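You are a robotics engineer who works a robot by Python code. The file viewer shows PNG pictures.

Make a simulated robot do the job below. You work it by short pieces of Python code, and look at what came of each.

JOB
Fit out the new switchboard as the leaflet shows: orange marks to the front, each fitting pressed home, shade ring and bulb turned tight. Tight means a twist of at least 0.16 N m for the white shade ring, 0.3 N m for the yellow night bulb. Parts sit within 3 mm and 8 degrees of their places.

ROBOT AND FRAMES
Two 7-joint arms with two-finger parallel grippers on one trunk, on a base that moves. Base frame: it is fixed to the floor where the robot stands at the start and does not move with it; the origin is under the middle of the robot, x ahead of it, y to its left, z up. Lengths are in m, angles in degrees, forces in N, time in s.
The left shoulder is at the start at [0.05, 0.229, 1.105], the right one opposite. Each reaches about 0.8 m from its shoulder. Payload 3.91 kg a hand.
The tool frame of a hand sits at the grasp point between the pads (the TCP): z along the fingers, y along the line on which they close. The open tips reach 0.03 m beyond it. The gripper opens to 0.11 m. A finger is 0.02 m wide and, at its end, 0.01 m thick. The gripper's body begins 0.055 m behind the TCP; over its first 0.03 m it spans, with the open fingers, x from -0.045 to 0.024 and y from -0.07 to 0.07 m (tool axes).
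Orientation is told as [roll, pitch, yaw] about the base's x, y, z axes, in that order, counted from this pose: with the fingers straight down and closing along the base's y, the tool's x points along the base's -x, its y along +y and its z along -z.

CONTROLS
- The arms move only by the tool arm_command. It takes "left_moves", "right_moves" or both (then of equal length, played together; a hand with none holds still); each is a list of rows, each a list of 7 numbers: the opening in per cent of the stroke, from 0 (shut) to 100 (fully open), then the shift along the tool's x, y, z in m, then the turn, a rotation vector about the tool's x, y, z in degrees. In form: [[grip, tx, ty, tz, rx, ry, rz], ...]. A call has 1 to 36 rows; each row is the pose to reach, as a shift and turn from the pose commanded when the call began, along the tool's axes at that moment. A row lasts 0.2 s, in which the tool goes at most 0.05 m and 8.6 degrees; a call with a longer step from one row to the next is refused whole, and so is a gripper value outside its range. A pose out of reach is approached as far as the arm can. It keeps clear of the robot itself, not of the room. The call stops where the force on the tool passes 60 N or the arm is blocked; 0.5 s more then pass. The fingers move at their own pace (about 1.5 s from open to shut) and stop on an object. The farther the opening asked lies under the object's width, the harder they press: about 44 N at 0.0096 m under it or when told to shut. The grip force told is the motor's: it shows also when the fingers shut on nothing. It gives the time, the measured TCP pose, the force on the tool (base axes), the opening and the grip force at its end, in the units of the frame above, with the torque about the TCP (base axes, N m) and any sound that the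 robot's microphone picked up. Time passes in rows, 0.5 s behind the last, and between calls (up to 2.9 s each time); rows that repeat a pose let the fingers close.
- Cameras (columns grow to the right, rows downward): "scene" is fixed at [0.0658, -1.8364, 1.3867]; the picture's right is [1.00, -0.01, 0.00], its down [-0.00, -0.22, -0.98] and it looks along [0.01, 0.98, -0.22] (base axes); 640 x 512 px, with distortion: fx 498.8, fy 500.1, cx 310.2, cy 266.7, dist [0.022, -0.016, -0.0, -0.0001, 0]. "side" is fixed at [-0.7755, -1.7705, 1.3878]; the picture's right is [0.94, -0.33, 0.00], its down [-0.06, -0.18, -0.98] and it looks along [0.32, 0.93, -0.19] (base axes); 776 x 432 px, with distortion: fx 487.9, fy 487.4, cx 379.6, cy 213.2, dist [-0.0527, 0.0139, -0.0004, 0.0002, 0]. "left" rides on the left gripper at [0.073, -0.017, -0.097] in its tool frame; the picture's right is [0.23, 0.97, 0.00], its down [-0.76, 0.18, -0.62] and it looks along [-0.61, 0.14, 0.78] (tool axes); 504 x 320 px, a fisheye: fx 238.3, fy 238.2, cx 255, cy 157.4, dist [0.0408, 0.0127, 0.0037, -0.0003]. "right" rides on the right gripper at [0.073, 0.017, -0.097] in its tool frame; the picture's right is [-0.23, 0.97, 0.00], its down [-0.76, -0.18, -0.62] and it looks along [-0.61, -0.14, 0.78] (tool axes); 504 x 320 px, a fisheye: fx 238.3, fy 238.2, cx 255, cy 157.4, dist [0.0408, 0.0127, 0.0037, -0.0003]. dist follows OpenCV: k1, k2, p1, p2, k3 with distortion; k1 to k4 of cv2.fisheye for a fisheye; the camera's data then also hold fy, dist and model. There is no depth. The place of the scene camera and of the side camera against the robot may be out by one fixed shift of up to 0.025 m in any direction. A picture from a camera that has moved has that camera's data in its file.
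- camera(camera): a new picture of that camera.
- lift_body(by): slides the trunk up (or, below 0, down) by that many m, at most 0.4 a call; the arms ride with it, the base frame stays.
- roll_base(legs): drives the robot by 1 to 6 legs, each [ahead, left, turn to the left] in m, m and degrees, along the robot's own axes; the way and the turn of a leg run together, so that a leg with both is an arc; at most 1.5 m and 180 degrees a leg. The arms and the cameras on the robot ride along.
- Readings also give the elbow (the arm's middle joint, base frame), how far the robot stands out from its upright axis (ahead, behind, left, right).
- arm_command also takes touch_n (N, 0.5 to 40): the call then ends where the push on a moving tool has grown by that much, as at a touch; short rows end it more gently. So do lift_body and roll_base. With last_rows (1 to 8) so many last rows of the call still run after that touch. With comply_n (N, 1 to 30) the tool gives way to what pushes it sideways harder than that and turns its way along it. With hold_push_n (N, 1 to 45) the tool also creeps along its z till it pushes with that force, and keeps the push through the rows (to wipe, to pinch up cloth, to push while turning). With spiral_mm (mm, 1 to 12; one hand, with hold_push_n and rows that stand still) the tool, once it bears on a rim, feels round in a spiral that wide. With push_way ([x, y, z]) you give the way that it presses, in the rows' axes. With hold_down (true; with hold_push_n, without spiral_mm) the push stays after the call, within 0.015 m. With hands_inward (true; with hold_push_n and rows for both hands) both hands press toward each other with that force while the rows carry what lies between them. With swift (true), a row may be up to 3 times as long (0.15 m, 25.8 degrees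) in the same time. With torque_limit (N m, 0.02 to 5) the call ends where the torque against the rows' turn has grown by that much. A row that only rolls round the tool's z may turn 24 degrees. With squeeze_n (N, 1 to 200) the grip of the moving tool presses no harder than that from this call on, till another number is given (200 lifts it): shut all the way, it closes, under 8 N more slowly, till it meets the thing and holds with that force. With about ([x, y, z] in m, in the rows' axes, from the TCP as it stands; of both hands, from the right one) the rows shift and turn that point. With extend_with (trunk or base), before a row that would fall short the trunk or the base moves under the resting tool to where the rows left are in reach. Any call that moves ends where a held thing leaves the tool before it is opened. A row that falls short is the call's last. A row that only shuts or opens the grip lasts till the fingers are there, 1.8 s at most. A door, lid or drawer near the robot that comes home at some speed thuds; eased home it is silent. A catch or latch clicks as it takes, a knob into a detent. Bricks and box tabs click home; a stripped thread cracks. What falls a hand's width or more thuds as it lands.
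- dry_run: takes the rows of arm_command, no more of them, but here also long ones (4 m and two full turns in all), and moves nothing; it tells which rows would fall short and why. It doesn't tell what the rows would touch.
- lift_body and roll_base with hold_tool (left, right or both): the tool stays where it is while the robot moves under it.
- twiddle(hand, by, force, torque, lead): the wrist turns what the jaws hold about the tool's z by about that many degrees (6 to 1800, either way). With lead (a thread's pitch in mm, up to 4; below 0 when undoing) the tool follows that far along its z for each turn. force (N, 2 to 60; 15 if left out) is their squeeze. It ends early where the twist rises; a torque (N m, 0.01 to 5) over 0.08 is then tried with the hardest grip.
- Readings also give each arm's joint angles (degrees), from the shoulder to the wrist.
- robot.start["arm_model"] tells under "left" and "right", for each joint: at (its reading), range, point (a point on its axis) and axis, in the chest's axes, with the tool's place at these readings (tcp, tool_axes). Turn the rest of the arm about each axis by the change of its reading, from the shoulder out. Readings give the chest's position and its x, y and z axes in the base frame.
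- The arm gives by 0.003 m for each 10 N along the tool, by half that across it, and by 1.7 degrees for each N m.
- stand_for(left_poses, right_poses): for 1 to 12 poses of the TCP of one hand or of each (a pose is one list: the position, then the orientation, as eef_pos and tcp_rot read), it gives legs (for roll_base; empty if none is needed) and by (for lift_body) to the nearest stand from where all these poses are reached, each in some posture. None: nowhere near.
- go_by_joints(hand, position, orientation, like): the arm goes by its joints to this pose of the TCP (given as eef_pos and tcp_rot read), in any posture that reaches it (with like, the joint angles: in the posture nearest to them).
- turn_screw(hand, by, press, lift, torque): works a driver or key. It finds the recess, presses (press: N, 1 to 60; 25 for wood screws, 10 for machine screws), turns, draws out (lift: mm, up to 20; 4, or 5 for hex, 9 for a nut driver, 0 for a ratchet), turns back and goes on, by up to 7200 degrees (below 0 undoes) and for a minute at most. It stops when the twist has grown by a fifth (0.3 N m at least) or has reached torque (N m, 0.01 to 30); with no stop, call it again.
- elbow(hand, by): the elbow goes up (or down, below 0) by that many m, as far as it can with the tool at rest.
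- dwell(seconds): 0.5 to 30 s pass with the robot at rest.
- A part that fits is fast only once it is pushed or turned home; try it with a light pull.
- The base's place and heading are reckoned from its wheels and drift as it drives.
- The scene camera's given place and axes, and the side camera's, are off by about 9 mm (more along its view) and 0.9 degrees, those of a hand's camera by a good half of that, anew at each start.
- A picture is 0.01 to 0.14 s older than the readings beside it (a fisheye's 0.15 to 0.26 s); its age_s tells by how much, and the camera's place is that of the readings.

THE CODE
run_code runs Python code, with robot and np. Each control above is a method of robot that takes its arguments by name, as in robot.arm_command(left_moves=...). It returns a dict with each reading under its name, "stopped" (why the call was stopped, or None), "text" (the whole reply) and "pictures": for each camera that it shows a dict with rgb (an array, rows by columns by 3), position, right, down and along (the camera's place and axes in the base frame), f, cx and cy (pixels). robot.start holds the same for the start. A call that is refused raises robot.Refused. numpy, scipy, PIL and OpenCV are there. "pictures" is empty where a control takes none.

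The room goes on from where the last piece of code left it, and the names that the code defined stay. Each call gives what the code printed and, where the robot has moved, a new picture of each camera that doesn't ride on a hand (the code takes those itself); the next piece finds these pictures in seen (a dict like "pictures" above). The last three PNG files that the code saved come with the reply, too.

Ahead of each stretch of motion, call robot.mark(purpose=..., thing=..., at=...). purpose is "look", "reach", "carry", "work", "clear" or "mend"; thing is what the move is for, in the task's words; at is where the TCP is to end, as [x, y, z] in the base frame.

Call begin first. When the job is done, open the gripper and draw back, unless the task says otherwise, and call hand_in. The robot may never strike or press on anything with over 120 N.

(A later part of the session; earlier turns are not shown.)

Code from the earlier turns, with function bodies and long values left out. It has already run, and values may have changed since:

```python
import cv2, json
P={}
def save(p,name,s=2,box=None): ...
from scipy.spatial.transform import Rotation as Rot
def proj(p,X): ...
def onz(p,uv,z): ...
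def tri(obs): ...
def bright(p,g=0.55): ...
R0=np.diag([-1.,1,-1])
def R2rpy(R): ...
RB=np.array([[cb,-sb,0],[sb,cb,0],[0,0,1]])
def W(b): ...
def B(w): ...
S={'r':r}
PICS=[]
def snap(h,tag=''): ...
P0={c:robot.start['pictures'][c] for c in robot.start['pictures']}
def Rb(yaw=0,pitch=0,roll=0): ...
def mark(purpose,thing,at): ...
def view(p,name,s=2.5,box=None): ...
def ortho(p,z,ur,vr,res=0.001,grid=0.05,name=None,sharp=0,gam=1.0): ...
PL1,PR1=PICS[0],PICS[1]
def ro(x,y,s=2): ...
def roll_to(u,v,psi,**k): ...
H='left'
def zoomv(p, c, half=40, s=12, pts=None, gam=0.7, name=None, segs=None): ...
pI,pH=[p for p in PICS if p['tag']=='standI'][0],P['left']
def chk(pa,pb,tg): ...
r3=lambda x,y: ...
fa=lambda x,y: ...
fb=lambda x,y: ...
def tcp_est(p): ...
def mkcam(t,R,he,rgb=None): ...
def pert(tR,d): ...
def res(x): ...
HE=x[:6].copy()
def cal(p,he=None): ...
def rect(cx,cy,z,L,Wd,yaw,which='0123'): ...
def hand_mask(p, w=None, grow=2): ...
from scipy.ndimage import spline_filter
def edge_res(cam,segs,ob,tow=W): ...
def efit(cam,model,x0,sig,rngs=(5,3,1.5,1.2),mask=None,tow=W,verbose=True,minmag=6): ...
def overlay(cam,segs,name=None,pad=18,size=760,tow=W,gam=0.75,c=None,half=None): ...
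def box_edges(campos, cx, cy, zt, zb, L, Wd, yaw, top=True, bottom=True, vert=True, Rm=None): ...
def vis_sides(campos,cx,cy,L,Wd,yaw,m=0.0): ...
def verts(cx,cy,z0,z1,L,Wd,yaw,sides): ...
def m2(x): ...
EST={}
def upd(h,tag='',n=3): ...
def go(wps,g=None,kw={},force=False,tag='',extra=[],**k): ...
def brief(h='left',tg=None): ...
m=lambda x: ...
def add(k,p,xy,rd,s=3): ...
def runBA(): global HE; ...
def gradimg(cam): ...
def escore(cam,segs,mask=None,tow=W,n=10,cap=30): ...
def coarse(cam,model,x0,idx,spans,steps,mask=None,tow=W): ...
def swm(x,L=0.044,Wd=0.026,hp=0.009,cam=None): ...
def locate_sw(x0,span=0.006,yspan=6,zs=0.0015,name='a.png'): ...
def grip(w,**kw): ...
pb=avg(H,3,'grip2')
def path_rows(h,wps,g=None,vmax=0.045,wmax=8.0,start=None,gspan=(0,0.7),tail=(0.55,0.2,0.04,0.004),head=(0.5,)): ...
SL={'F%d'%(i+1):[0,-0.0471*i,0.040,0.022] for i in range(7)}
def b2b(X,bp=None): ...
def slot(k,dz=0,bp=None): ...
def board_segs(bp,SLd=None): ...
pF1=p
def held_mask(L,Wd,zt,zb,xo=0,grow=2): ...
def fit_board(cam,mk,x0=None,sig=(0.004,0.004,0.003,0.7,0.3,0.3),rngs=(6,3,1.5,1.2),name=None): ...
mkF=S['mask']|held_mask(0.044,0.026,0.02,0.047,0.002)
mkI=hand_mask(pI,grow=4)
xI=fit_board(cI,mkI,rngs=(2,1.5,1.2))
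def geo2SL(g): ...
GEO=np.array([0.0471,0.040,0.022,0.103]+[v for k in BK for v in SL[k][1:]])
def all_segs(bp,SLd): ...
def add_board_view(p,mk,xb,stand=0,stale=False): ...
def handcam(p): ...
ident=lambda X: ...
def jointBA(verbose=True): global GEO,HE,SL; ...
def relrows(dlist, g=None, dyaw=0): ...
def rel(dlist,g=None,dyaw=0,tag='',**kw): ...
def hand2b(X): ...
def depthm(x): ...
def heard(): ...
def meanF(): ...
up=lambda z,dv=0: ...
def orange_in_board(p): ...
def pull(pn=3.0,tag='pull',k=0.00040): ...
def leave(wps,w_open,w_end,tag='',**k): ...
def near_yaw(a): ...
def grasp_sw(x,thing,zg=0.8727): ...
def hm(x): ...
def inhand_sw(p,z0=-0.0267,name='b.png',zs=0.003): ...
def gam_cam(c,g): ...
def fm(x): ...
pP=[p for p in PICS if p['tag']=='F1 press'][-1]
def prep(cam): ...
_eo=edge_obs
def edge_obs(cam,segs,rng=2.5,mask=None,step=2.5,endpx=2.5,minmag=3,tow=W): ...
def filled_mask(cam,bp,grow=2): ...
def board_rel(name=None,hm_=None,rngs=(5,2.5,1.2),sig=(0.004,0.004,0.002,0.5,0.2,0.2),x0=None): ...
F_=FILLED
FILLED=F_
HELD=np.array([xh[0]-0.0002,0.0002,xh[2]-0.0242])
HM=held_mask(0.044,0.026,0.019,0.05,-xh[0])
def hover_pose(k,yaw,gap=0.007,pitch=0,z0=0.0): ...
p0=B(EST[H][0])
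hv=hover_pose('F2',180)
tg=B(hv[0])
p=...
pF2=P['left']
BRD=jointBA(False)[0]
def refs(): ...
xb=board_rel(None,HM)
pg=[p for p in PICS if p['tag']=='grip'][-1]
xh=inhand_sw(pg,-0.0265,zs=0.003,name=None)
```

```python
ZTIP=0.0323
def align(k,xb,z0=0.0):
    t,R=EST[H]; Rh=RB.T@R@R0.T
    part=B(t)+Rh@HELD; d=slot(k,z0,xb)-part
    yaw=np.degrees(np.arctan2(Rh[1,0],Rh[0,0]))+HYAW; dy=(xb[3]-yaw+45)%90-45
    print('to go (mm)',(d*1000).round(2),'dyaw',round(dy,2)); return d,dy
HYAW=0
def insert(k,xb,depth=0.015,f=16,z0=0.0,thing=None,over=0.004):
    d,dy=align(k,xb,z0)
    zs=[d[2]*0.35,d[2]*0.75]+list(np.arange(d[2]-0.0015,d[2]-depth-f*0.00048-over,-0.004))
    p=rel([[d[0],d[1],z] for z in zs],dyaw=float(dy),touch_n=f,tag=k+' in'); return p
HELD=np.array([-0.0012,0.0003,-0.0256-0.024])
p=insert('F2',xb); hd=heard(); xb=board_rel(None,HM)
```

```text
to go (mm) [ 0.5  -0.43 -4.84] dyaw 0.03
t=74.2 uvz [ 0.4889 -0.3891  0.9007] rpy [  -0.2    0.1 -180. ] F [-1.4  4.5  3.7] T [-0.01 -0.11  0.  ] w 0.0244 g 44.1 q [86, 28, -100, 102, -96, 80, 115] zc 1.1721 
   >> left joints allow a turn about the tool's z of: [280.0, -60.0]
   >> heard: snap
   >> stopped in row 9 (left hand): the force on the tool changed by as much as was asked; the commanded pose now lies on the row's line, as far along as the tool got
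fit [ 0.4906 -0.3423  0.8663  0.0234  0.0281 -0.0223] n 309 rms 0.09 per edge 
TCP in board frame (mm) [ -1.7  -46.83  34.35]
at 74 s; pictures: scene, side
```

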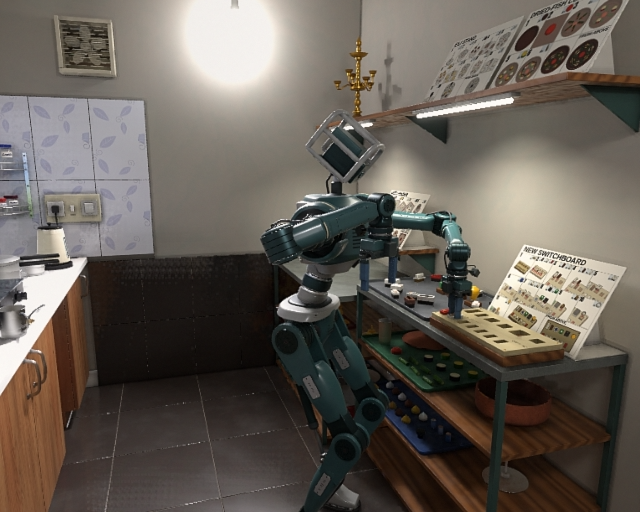

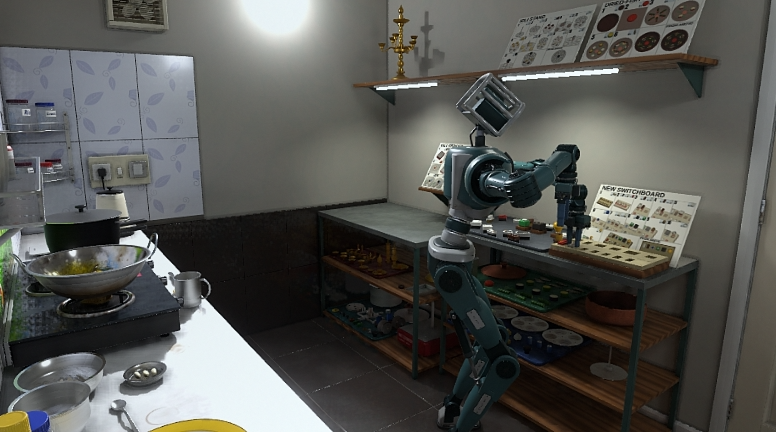

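```python
mark('work','white switch',W(slot('F2',0.035)))
p=pull(); xb=board_rel(None,HM)
pD=[p for p in PICS if p['tag']=='swd hover'][0]; cD=cal(pD)
view(pD,'a.png',3)
zoomv(pF1,r3(110,130),(40,45),10,name='b.png',gam=0.6)
ortho(cD,0.8465,(0.66,0.92),(0.0,0.36),0.0003,grid=0.025,name='c.png',gam=0.7);
```

```text
t=75.1 uvz [ 0.4888 -0.3891  0.9007] rpy [  -0.2    0.1 -180. ] F [-2.4  2.4 -2.7] T [-0.06 -0.12  0.01] w 0.0244 g 43.5 q [86, 28, -100, 102, -96, 80, 115] zc 1.1722 
   >> left joints allow a turn about the tool's z of: [280.0, -60.0]
mean [-2.4451  2.4314 -2.7   ]
fit [ 0.4905 -0.3423  0.8664  0.0375  0.0107 -0.0123] n 309 rms 0.1 per edge 
TCP in board frame (mm) [ -1.7  -46.83  34.34]
at 75 s; pictures: scene, side, a.png, b.png, c.png
```

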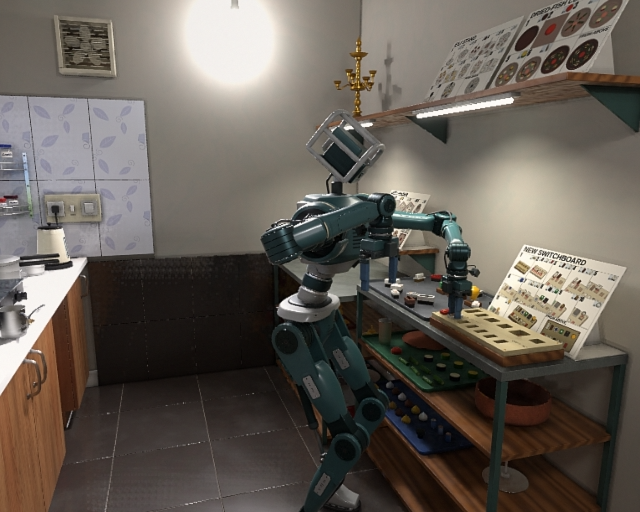

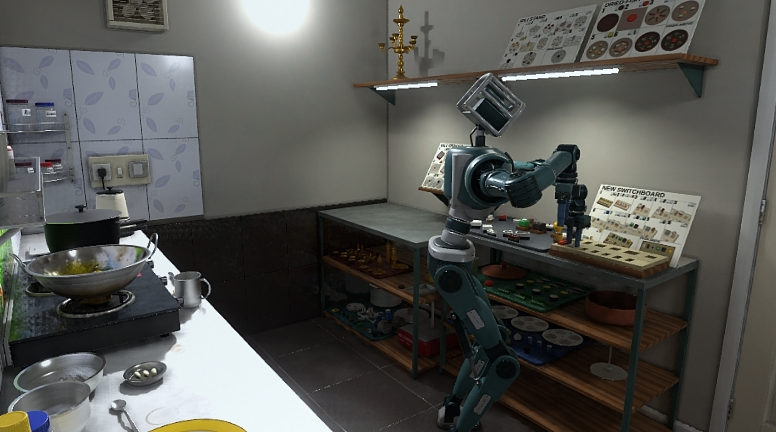

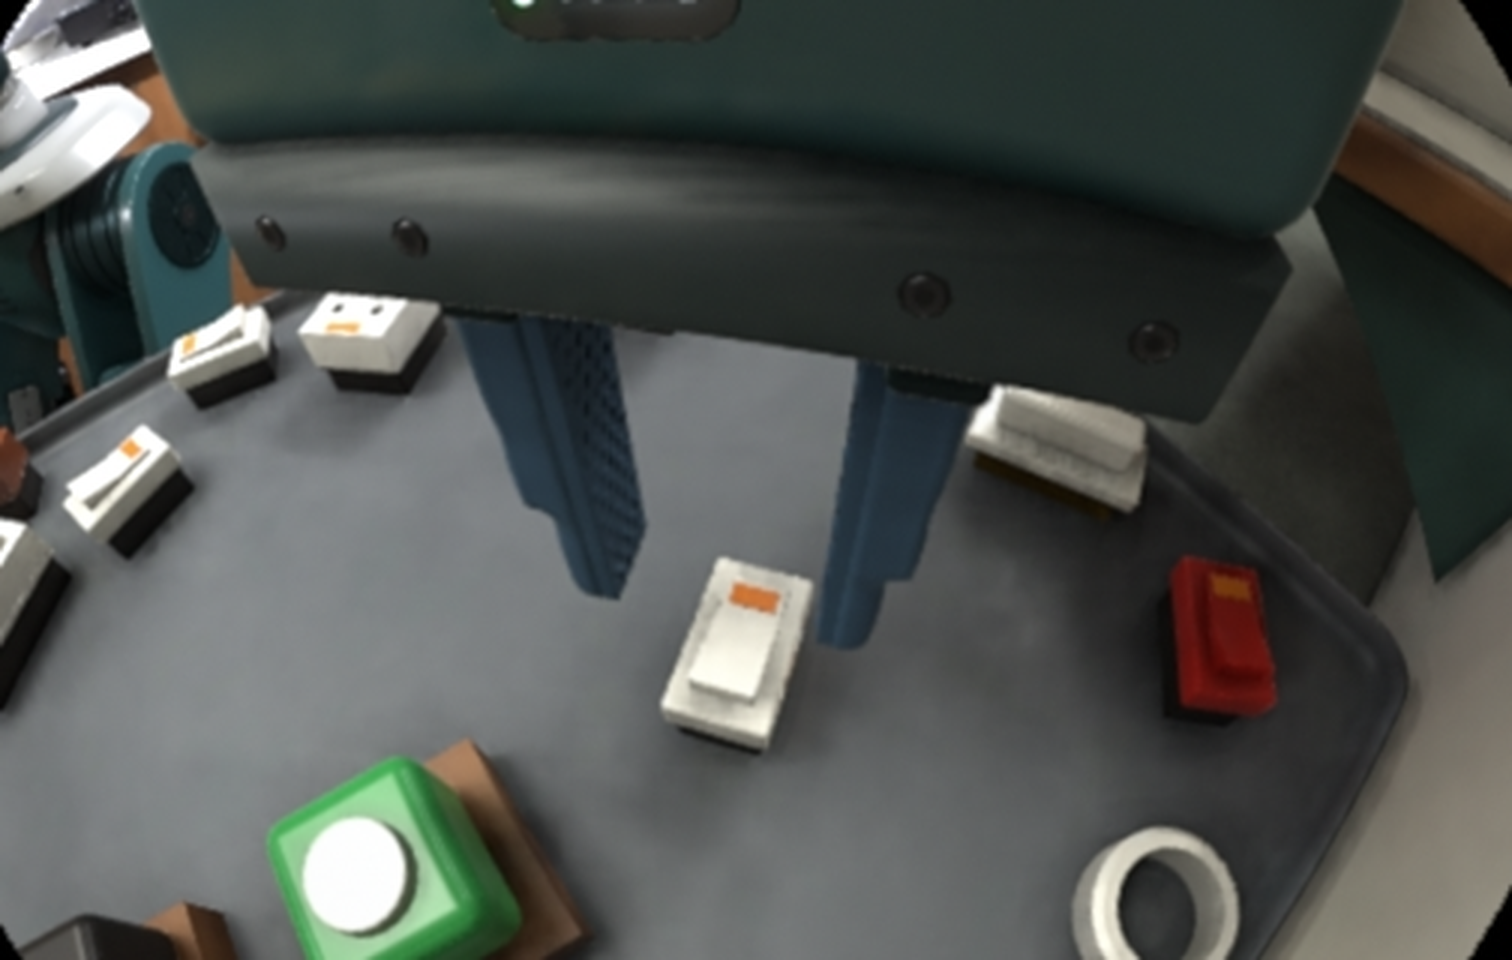

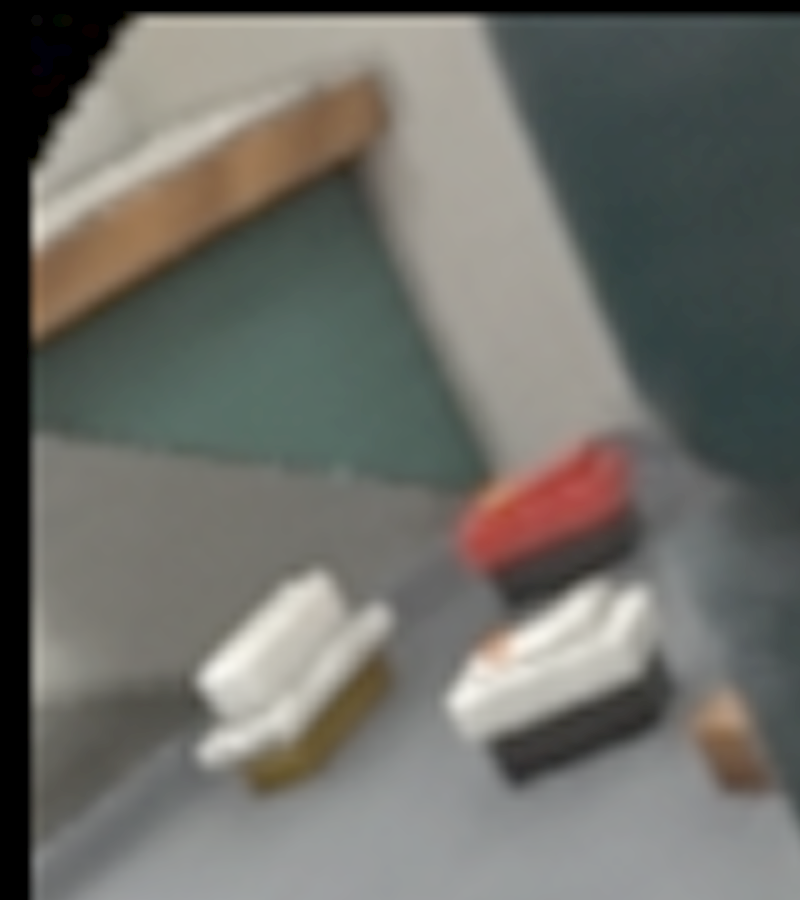

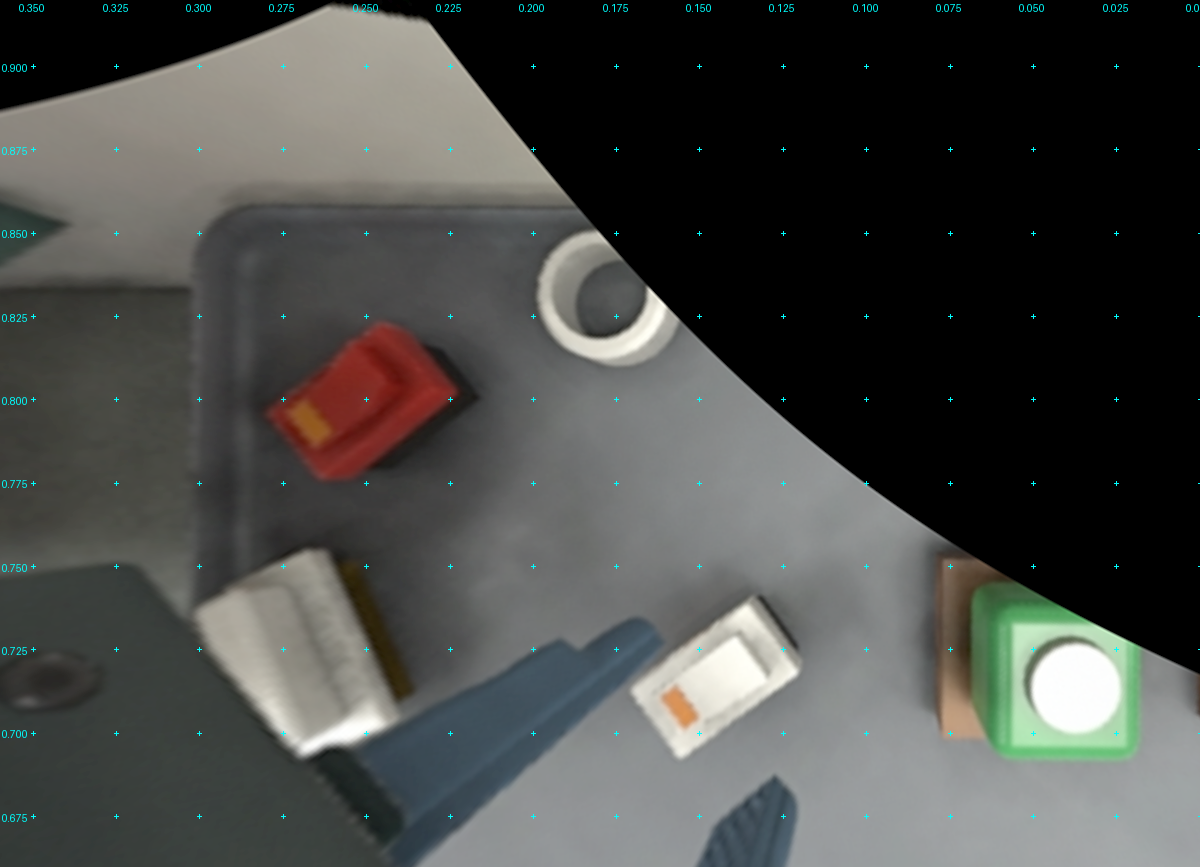

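```python
FILLED['F2']=(0.044,0.026,0.015)
cF1=cal(pF1); cL1=cal(PL1); cx,cy=r3(110,130); zb=lambda x,y:(cx+40-x/10,cy+45-y/10)
X,e=tri([(cD,r3(1437,580)),(cF1,zb(497,492))]); print('bracket tip',B(X),e)
X,e=tri([(cL1,ro(163,181)),(cF1,zb(378,70))]); print('shelf back right top corner',B(X),e)
zoomv(PL1,ro(130,230),(65,55),9,name='a.png',gam=0.7)
for z in (0.92,0.93,0.94,0.95): print(z,B(onz(cL1,[ro(163,181),ro(88,289),ro(0,275)],z)), B(onz(cF1,[zb(378,70)],z)))
save(bright(P0['side'],0.7),'b.png',8,(420,150,520,230))
s_=snap('scene'); save(bright(s_,0.7),'c.png',8,(370,190,490,310))
```

```text
bracket tip [0.8662 0.3778 0.8206] [0.0018897640597044286, 0.001889764059704375]
shelf back right top corner [0.8934 0.4096 0.9456] [0.01503056583409289, 0.01503056583409321]
0.92 [[0.9107 0.4558 0.92  ]
 [0.6891 0.4186 0.92  ]
 [0.6879 0.6598 0.92  ]] [[1.1137 0.7296 0.92  ]]
0.93 [[0.8972 0.4383 0.93  ]
 [0.6821 0.4022 0.93  ]
 [0.6809 0.6363 0.93  ]] [[1.0424 0.6171 0.93  ]]
0.94 [[0.8837 0.4208 0.94  ]
 [0.6751 0.3858 0.94  ]
 [0.674  0.6128 0.94  ]] [[0.971  0.5046 0.94  ]]
0.95 [[0.8702 0.4033 0.95  ]
 [0.6682 0.3694 0.95  ]
 [0.667  0.5894 0.95  ]] [[0.8996 0.3921 0.95  ]]
at 75 s; pictures: a.png, b.png, c.png
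```

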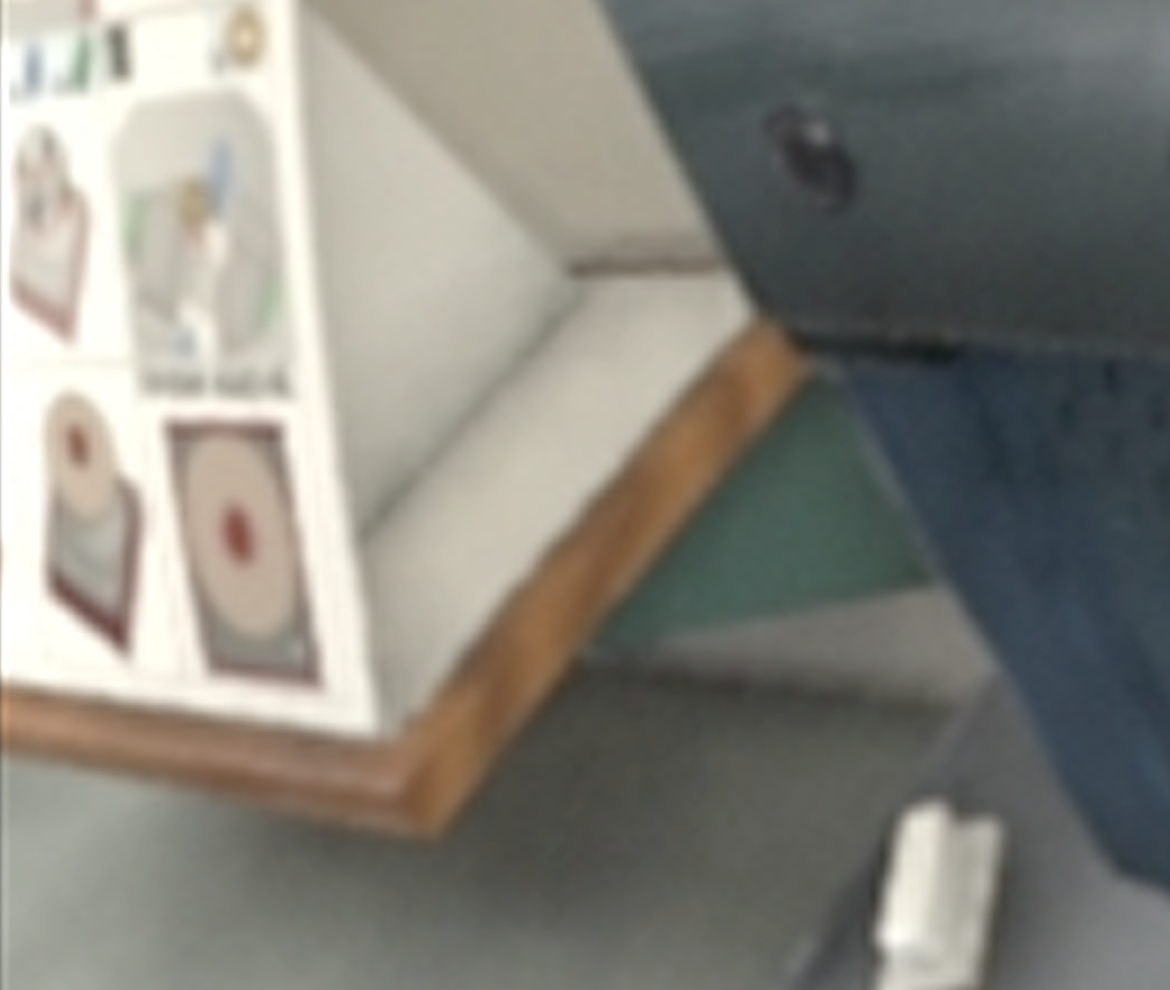

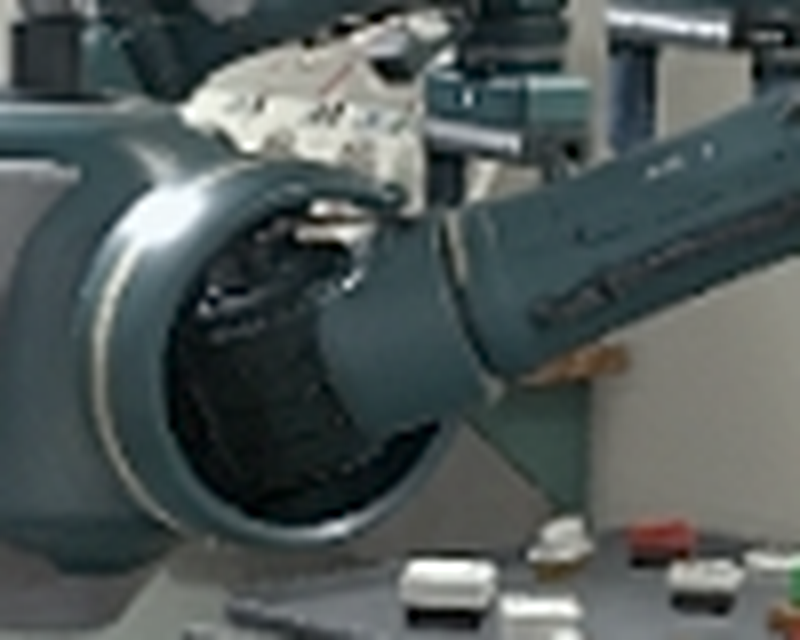

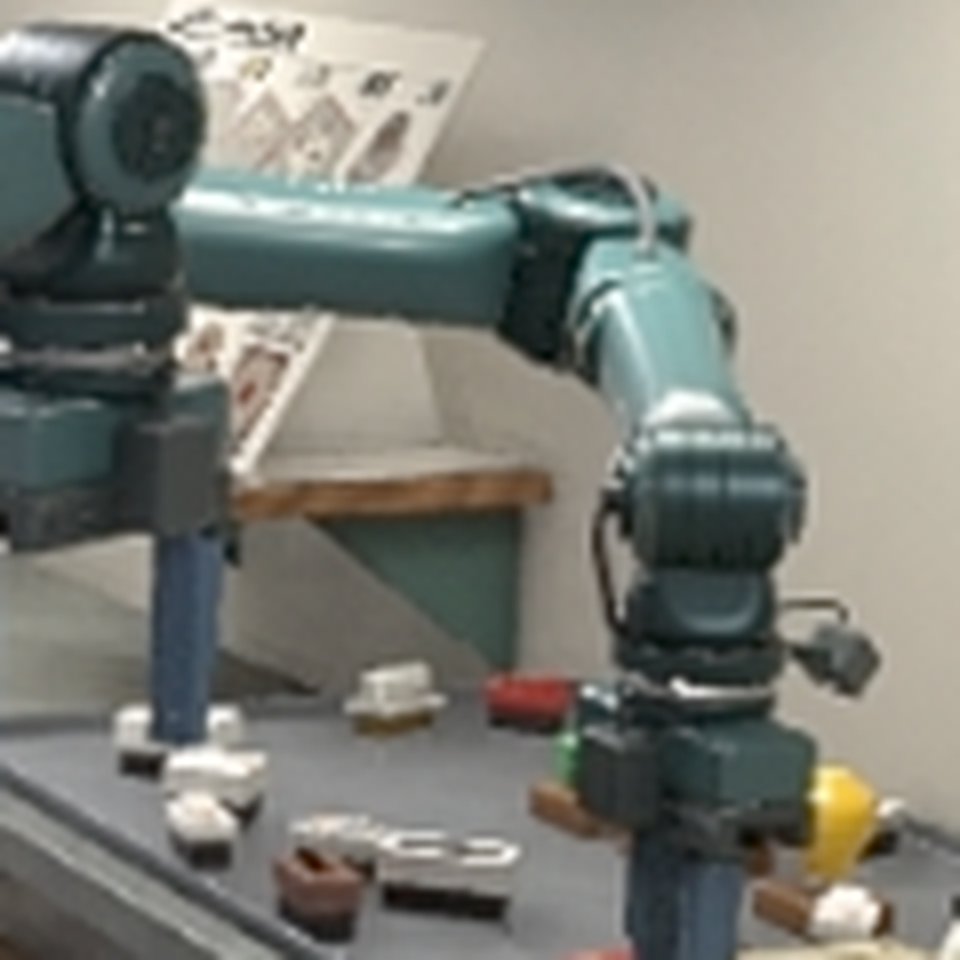

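```python
ZSW=0.8466
S['cam'],S['mask']=cD,hand_mask(pD)
x,_=locate_sw([0.80,0.253,ZSW,-52],0.006,9,zs=0.0005,name=None); XR2=x
def tip_pose(tip,R): return W(tip)-R@np.array([0,0,ZTIP]),R
def body_ext(ps,w=0.11):
    p,R=ps; pts=[[a,b,c] for a in(-0.045,0.035) for b in(-0.07,0.07) for c in(-0.055,-0.12)]+[[0.073+a,-0.021+b,-0.097+c] for a in(-0.02,0.028) for b in(-0.022,0.022) for c in(-0.03,0.014)]
    Q=B(p+np.array(pts)@R.T); return Q.min(0).round(3),Q.max(0).round(3)
Rg=Rb(x[3]+90,-15); ps=tip_pose([x[0],x[1],ZSW-0.009+0.0046],Rg); print(body_ext(ps))
hv=(ps[0]+W([-0.004,-0.003,0.034]),Rg); tg=B(hv[0]); p0=B(EST[H][0])
mark('reach','red switch',ps[0])
p=leave([(W(p0+[0.002,0.004,0.035]),Rb(177)),(W([0.60,-0.10,0.99]),Rb(110,-5)),(W(tg+[-0.03,-0.035,0.04]),Rb(48,-14)),hv],0.034,0.058,tag='red2 hover'); view(p,'l.png',2)
x,sc_=locate_sw(x,0.005,6,zs=0.001)
```

```text
fit [  0.8003   0.2554   0.8461 -50.5068] n 67 rms 0.57 per edge [7, 12, 8, 15, 9, 16]
score 3.4
(array([0.693, 0.134, 0.917]), array([0.861, 0.323, 1.001]))
t=80.8 uvz [0.7878 0.247  0.9077] rpy [  0.1 -15.2  39.8] F [ 0.7 -0.2 -0.8] T [-0.02  0.01  0.01] w 0.0582 g 0.0 q [90, 102, -105, 70, -97, 66, -129] zc 1.1676 ('err', [-2.0, -0.1, 0.3])
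   >> left joints allow a turn about the tool's z of: [40.0, -300.0]
fit [  0.8019   0.2571   0.8461 -50.6406] n 83 rms 0.48 per edge [9, 22, 9, 21, 22]
score 4.25
at 81 s; pictures: scene, side, l.png, a.png
```

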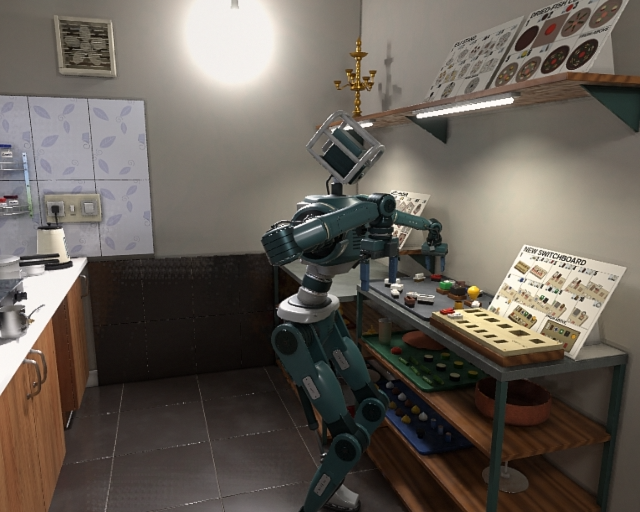

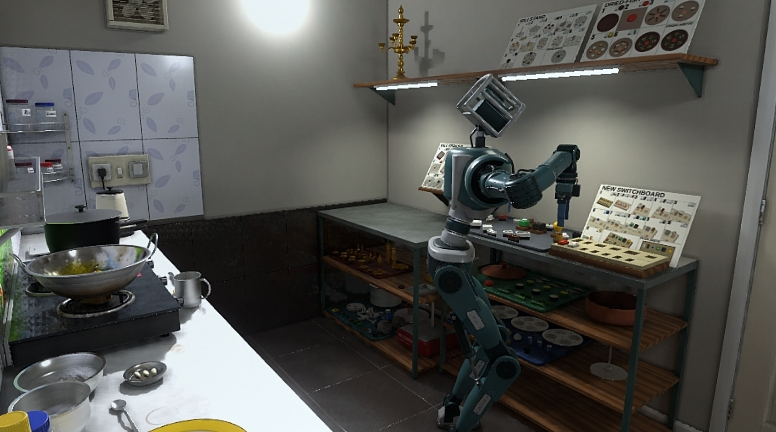

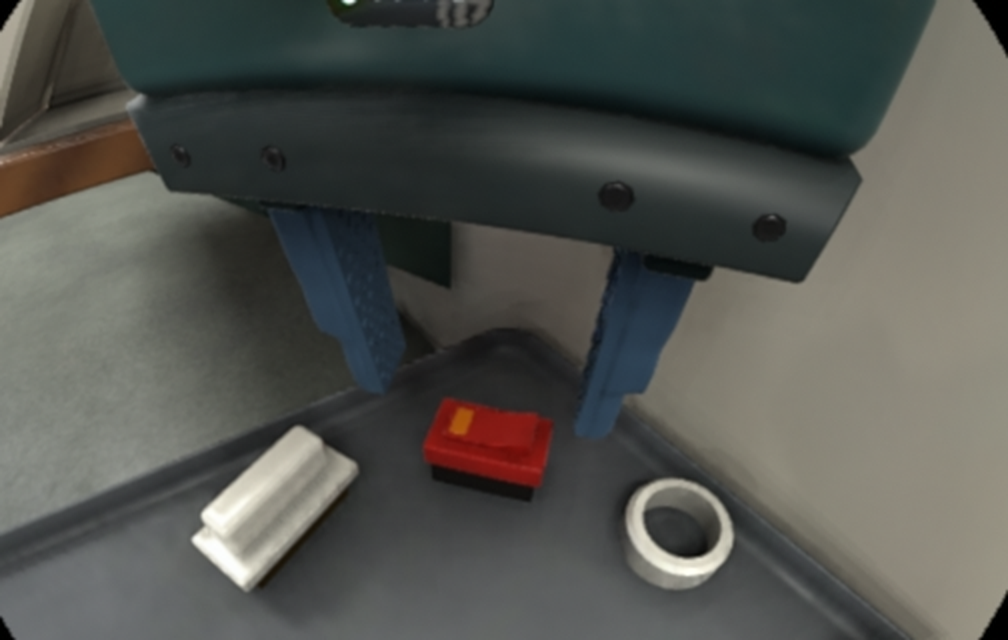

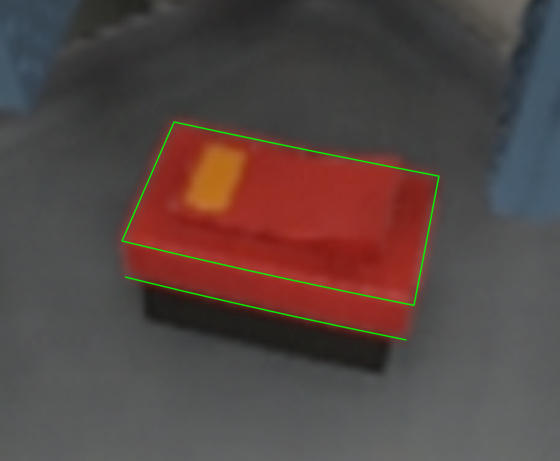

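```python
def twobox(x,dims,campos,top_all=False,body=True):
    # x: cx,cy,z of the plate's underside,yaw ; dims: L,W,plate height,body L,W,height
    cx,cy,z,yaw=x[:4]; L,Wd,hp,l,w,hb=dims
    vs=vis_sides(campos,cx,cy,L,Wd,yaw,0.012); far=''.join(k for k in '0123' if k not in vs or top_all)
    segs=rect(cx,cy,z+hp,L,Wd,yaw,far)+rect(cx,cy,z,L,Wd,yaw,vs)
    if vs: segs+=verts(cx,cy,z,z+hp,L,Wd,yaw,vs)
    if body:
        vb=vis_sides(campos,cx,cy,L,Wd,yaw,0.035)
        if vb: segs+=rect(cx,cy,z-hb,l,w,yaw,vb)+verts(cx,cy,z-hb*0.35,z-hb,l,w,yaw,vb)
    return segs
DSW=(0.0438,0.0256,0.009,0.040,0.022,0.015); ZTR=0.8226
def locate(x0,dims,span=0.005,yspan=6,zs=0.0008,name='a.png',top_all=False,body=True,mask=None,model=None):
    cam=S['cam']; mk=S['mask'] if mask is None else mask; cp=B(cam['position']); x0=np.array(x0,float)
    def frozen(xr):
        if model: return model
        cx,cy,z,yaw=xr[:4]; segs=np.array(twobox(xr,dims,cp,top_all,body)); Rz=lambda a:Rot.from_euler('z',a,degrees=True).as_matrix()
        loc=(segs-[cx,cy,z])@Rz(yaw); return lambda x:list(loc@Rz(x[3]).T+x[:3])
    m=frozen(x0); x=coarse(cam,m,x0,[0,1,3],[span,span,yspan],[0.001,0.001,3],mk) if span else x0
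    m=frozen(x); x=efit(cam,m,x,[0.003,0.003,zs,2],mask=mk,rngs=(2,1.5,1.2)); sc_=escore(cam,m(x),mk); print('score',round(float(sc_),2))
    if name: overlay(cam,m(x),name,pad=25,size=600)
    return x,sc_
def Rz_(a): return Rot.from_euler('z',a,degrees=True).as_matrix()
HP={}
def set_held(x,dz=0.0):
    # x: part pose in bench frame (origin: plate's underside) -> pose in the tool frame
    t,R=EST[H]; HP['p']=R.T@(W([x[0],x[1],x[2]+dz])-t); HP['R']=R.T@RB@Rz_(x[3]); print('in tool (mm)',(HP['p']*1000).round(2),'axes',HP['R'].round(3).tolist())
x,_=locate([x[0],x[1],ZSW-0.009,x[3]],DSW,0,zs=0.002,name='b.png')
Rg=Rb(x[3]+90,-15); ps=tip_pose([x[0],x[1],(x[2]+ZSW-0.009)/2+0.0048],Rg); print(body_ext(ps))
p=go([ps],vmax=0.02,tag='low',tail=(0.5,0.12,0.02))
x,sc_=locate(x,DSW,0.003,3,zs=0.002,name=None); set_held(x)
if sc_>3 and abs(HP['p'][1])<0.004 and not S['r']['stopped']:
    p=grip(0); x,sc_=locate(x,DSW,0.003,3,zs=0.002); set_held(x); view(p,'l.png',2)
```

```text
fit [  0.8019   0.257    0.8376 -50.8817] n 85 rms 0.28 per edge [9, 9, 18, 22, 2, 2, 19, 2, 2]
score 4.44
(array([0.694, 0.136, 0.918]), array([0.862, 0.324, 1.001]))
t=81.9 uvz [0.7955 0.2522 0.873 ] rpy [ -0.1 -14.6  38.9] F [0.  0.4 0.5] T [ 0.01 -0.   -0.01] w 0.0582 g 0.1 q [87, 98, -111, 64, -90, 58, -132] zc 1.1676 ('err', [0.2, 0.5, -0.6])
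   >> left joints allow a turn about the tool's z of: [40.0, -300.0]
fit [  0.8029   0.2571   0.8364 -50.853 ] n 95 rms 0.26 per edge [10, 10, 19, 27, 2, 2, 22, 2, 1]
score 4.22
in tool (mm) [ 0.7  -0.74 37.65] axes [[-0.005, -0.968, -0.253], [-1.0, 0.006, -0.002], [0.003, 0.253, -0.968]]
t=83.0 uvz [0.7955 0.2522 0.8731] rpy [ -0.1 -14.6  38.9] F [ 0.3 -0.1  0.1] T [ 0.04 -0.01 -0.01] w 0.0428 g 43.1 q [87, 98, -111, 64, -90, 58, -132] zc 1.1676 
   >> left joints allow a turn about the tool's z of: [40.0, -300.0]
fit [  0.8018   0.2577   0.8379 -51.44  ] n 71 rms 0.28 per edge [0, 0, 16, 27, 1, 1, 22, 2, 2]
score 3.3
in tool (mm) [ 0.81  0.46 36.14] axes [[0.005, -0.968, -0.253], [-1.0, -0.005, -0.002], [0.001, 0.253, -0.968]]
at 83 s; pictures: scene, side, b.png, a.png, l.png
```

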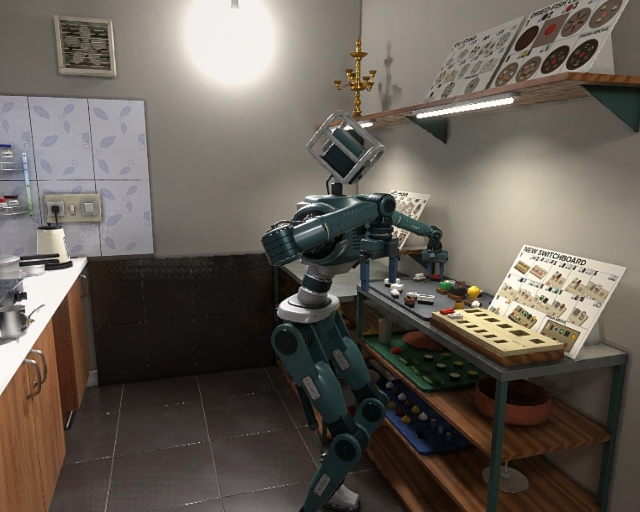

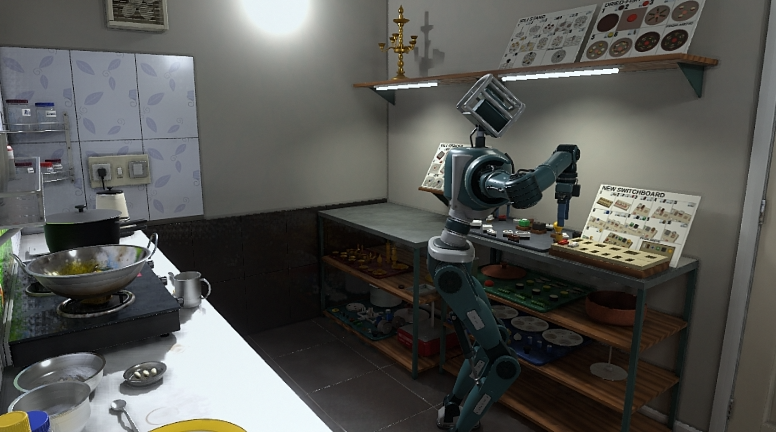

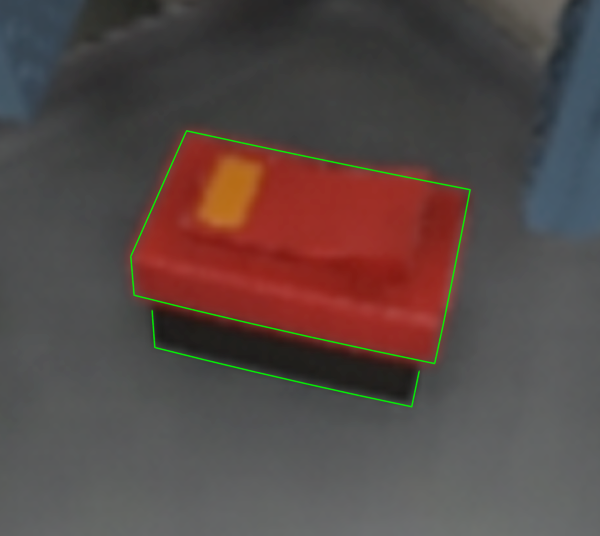

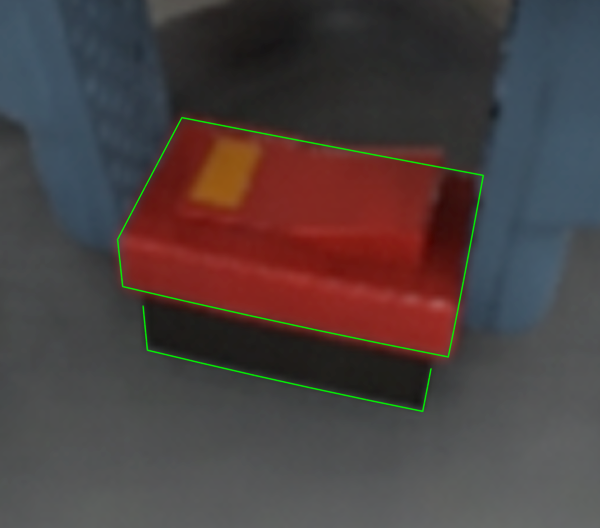

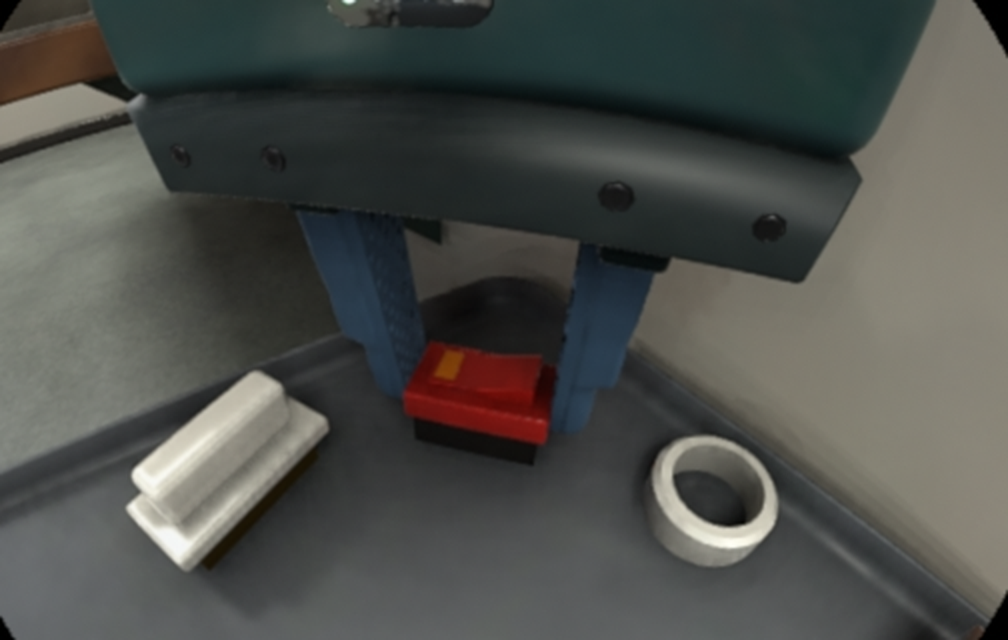

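```python
x,_=locate([x[0],x[1],0.8374,-51.1],DSW,0,zs=0.0001,name=None); set_held(x)
def snap_closing_axis():
    # the pads set the part's axis along the closing line exactly
    Rm=HP['R']; k=int(np.argmax(abs(Rm[1]))); a=Rm[:,k]; b=np.array([0,np.sign(a[1]),0.])
    HP['R']=Rot.from_rotvec(np.cross(a,b)).as_matrix()@Rm
snap_closing_axis(); HP['p'][1]=0.0003
def place_pose(pos,yaw=0.0,bp=None):
    bp=BRD if bp is None else bp
    R=RB@Rz_(bp[3]+yaw)@HP['R'].T; return W(pos)-R@HP['p'],R
def part_now():
    t,R=EST[H]; Rm=RB.T@R@HP['R']; return B(t+R@HP['p']),Rm
def hmask(dims,top=0.006,grow=2):
    L,Wd,hp,l,w,hb=dims; c0=mkcam(np.zeros(3),np.eye(3),HE); m=np.zeros((320,504),np.uint8)
    pts=np.array([[a*L/2,b*Wd/2,z] for a in(-1,1) for b in(-1,1) for z in(hp+top,0)]+[[a*l/2,b*w/2,-hb] for a in(-1,1) for b in(-1,1)])@HP['R'].T+HP['p']
    cv2.fillConvexPoly(m,cv2.convexHull(proj(c0,pts).round().astype(np.int32)),1)
    return cv2.dilate(m,np.ones((2*grow+1,2*grow+1),np.uint8))>0
p0=B(EST[H][0]); R_=EST[H][1]
mark('carry','red switch',place_pose(slot('F7'))[0])
go([(W(p0+[-0.006,-0.005,0.045]),R_),(W([0.70,0.12,0.975]),Rb(50,-15)),(W([0.60,-0.08,0.98]),Rb(62,-15))],tail=(0.5,0.15))
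roll_to(0.11,-0.31,-40); p=upd(H,'standII'); brief(); view(p,'a.png',2)
hv=place_pose(slot('F7',0.015+0.011)); tg=B(hv[0]); print(tg,R2rpy(hv[1]))
p=go([(W(tg+[0.004,0.03,0.03]),hv[1]),hv],tag='F7 hover'); view(p,'l.png',2)
HM=hmask(DSW); xb=board_rel('b.png',HM,rngs=(9,5,2.5,1.2),sig=(0.008,0.008,0.002,1.0,0.2,0.2))
```

```text
fit [  0.8021   0.258    0.8375 -51.5095] n 70 rms 0.3 per edge [0, 0, 16, 27, 1, 1, 21, 2, 2]
score 3.29
in tool (mm) [ 0.54  0.53 36.71] axes [[0.006, -0.968, -0.253], [-1.0, -0.006, -0.002], [0.001, 0.253, -0.968]]
t=85.9 uvz [ 0.6014 -0.0831  0.9797] rpy [ -0.1 -15.   62. ] F [ 0.5 -0.2  0.2] T [ 0.02 -0.04 -0.01] w 0.0428 g 43.9 q [89, 85, -91, 130, -99, 101, -34] zc 1.1714 ('err', [1.4, -3.1, -0.3])
   >> left joints allow a turn about the tool's z of: [130.0, -200.0]
base [  0.1109  -0.3076 -39.9   ] stopped None
t=87.7 uvz [ 0.6001 -0.2149  0.9806] rpy [ -0.1 -15.   62. ] F [-0.5 -0.3 -1.2] T [ 0.03 -0.02  0.  ] w 0.0428 g 44.1 q [89, 85, -91, 130, -99, 101, -34] zc 1.1714 
[ 0.4914 -0.6332  0.9269] [ -0.     -14.6403 105.4486]
t=90.7 uvz [ 0.4924 -0.633   0.927 ] rpy [ -0.2 -14.6  90.3] F [ 0.4 -0.8 -0.3] T [ 0.01 -0.02 -0.01] w 0.0428 g 44.1 q [85, -1, -94, 57, -90, 98, 9] zc 1.1744 ('err', [1.0, 0.1, 0.1])
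   >> left joints allow a turn about the tool's z of: [180.0, -160.0]
fit [ 0.4926 -0.3423  0.8648 -0.4759 -0.621  -0.4179] n 253 rms 0.46 per edge 
TCP in board frame (mm) [   2.66 -291.42   59.  ]
at 91 s; pictures: scene, side, a.png, l.png, b.png
```

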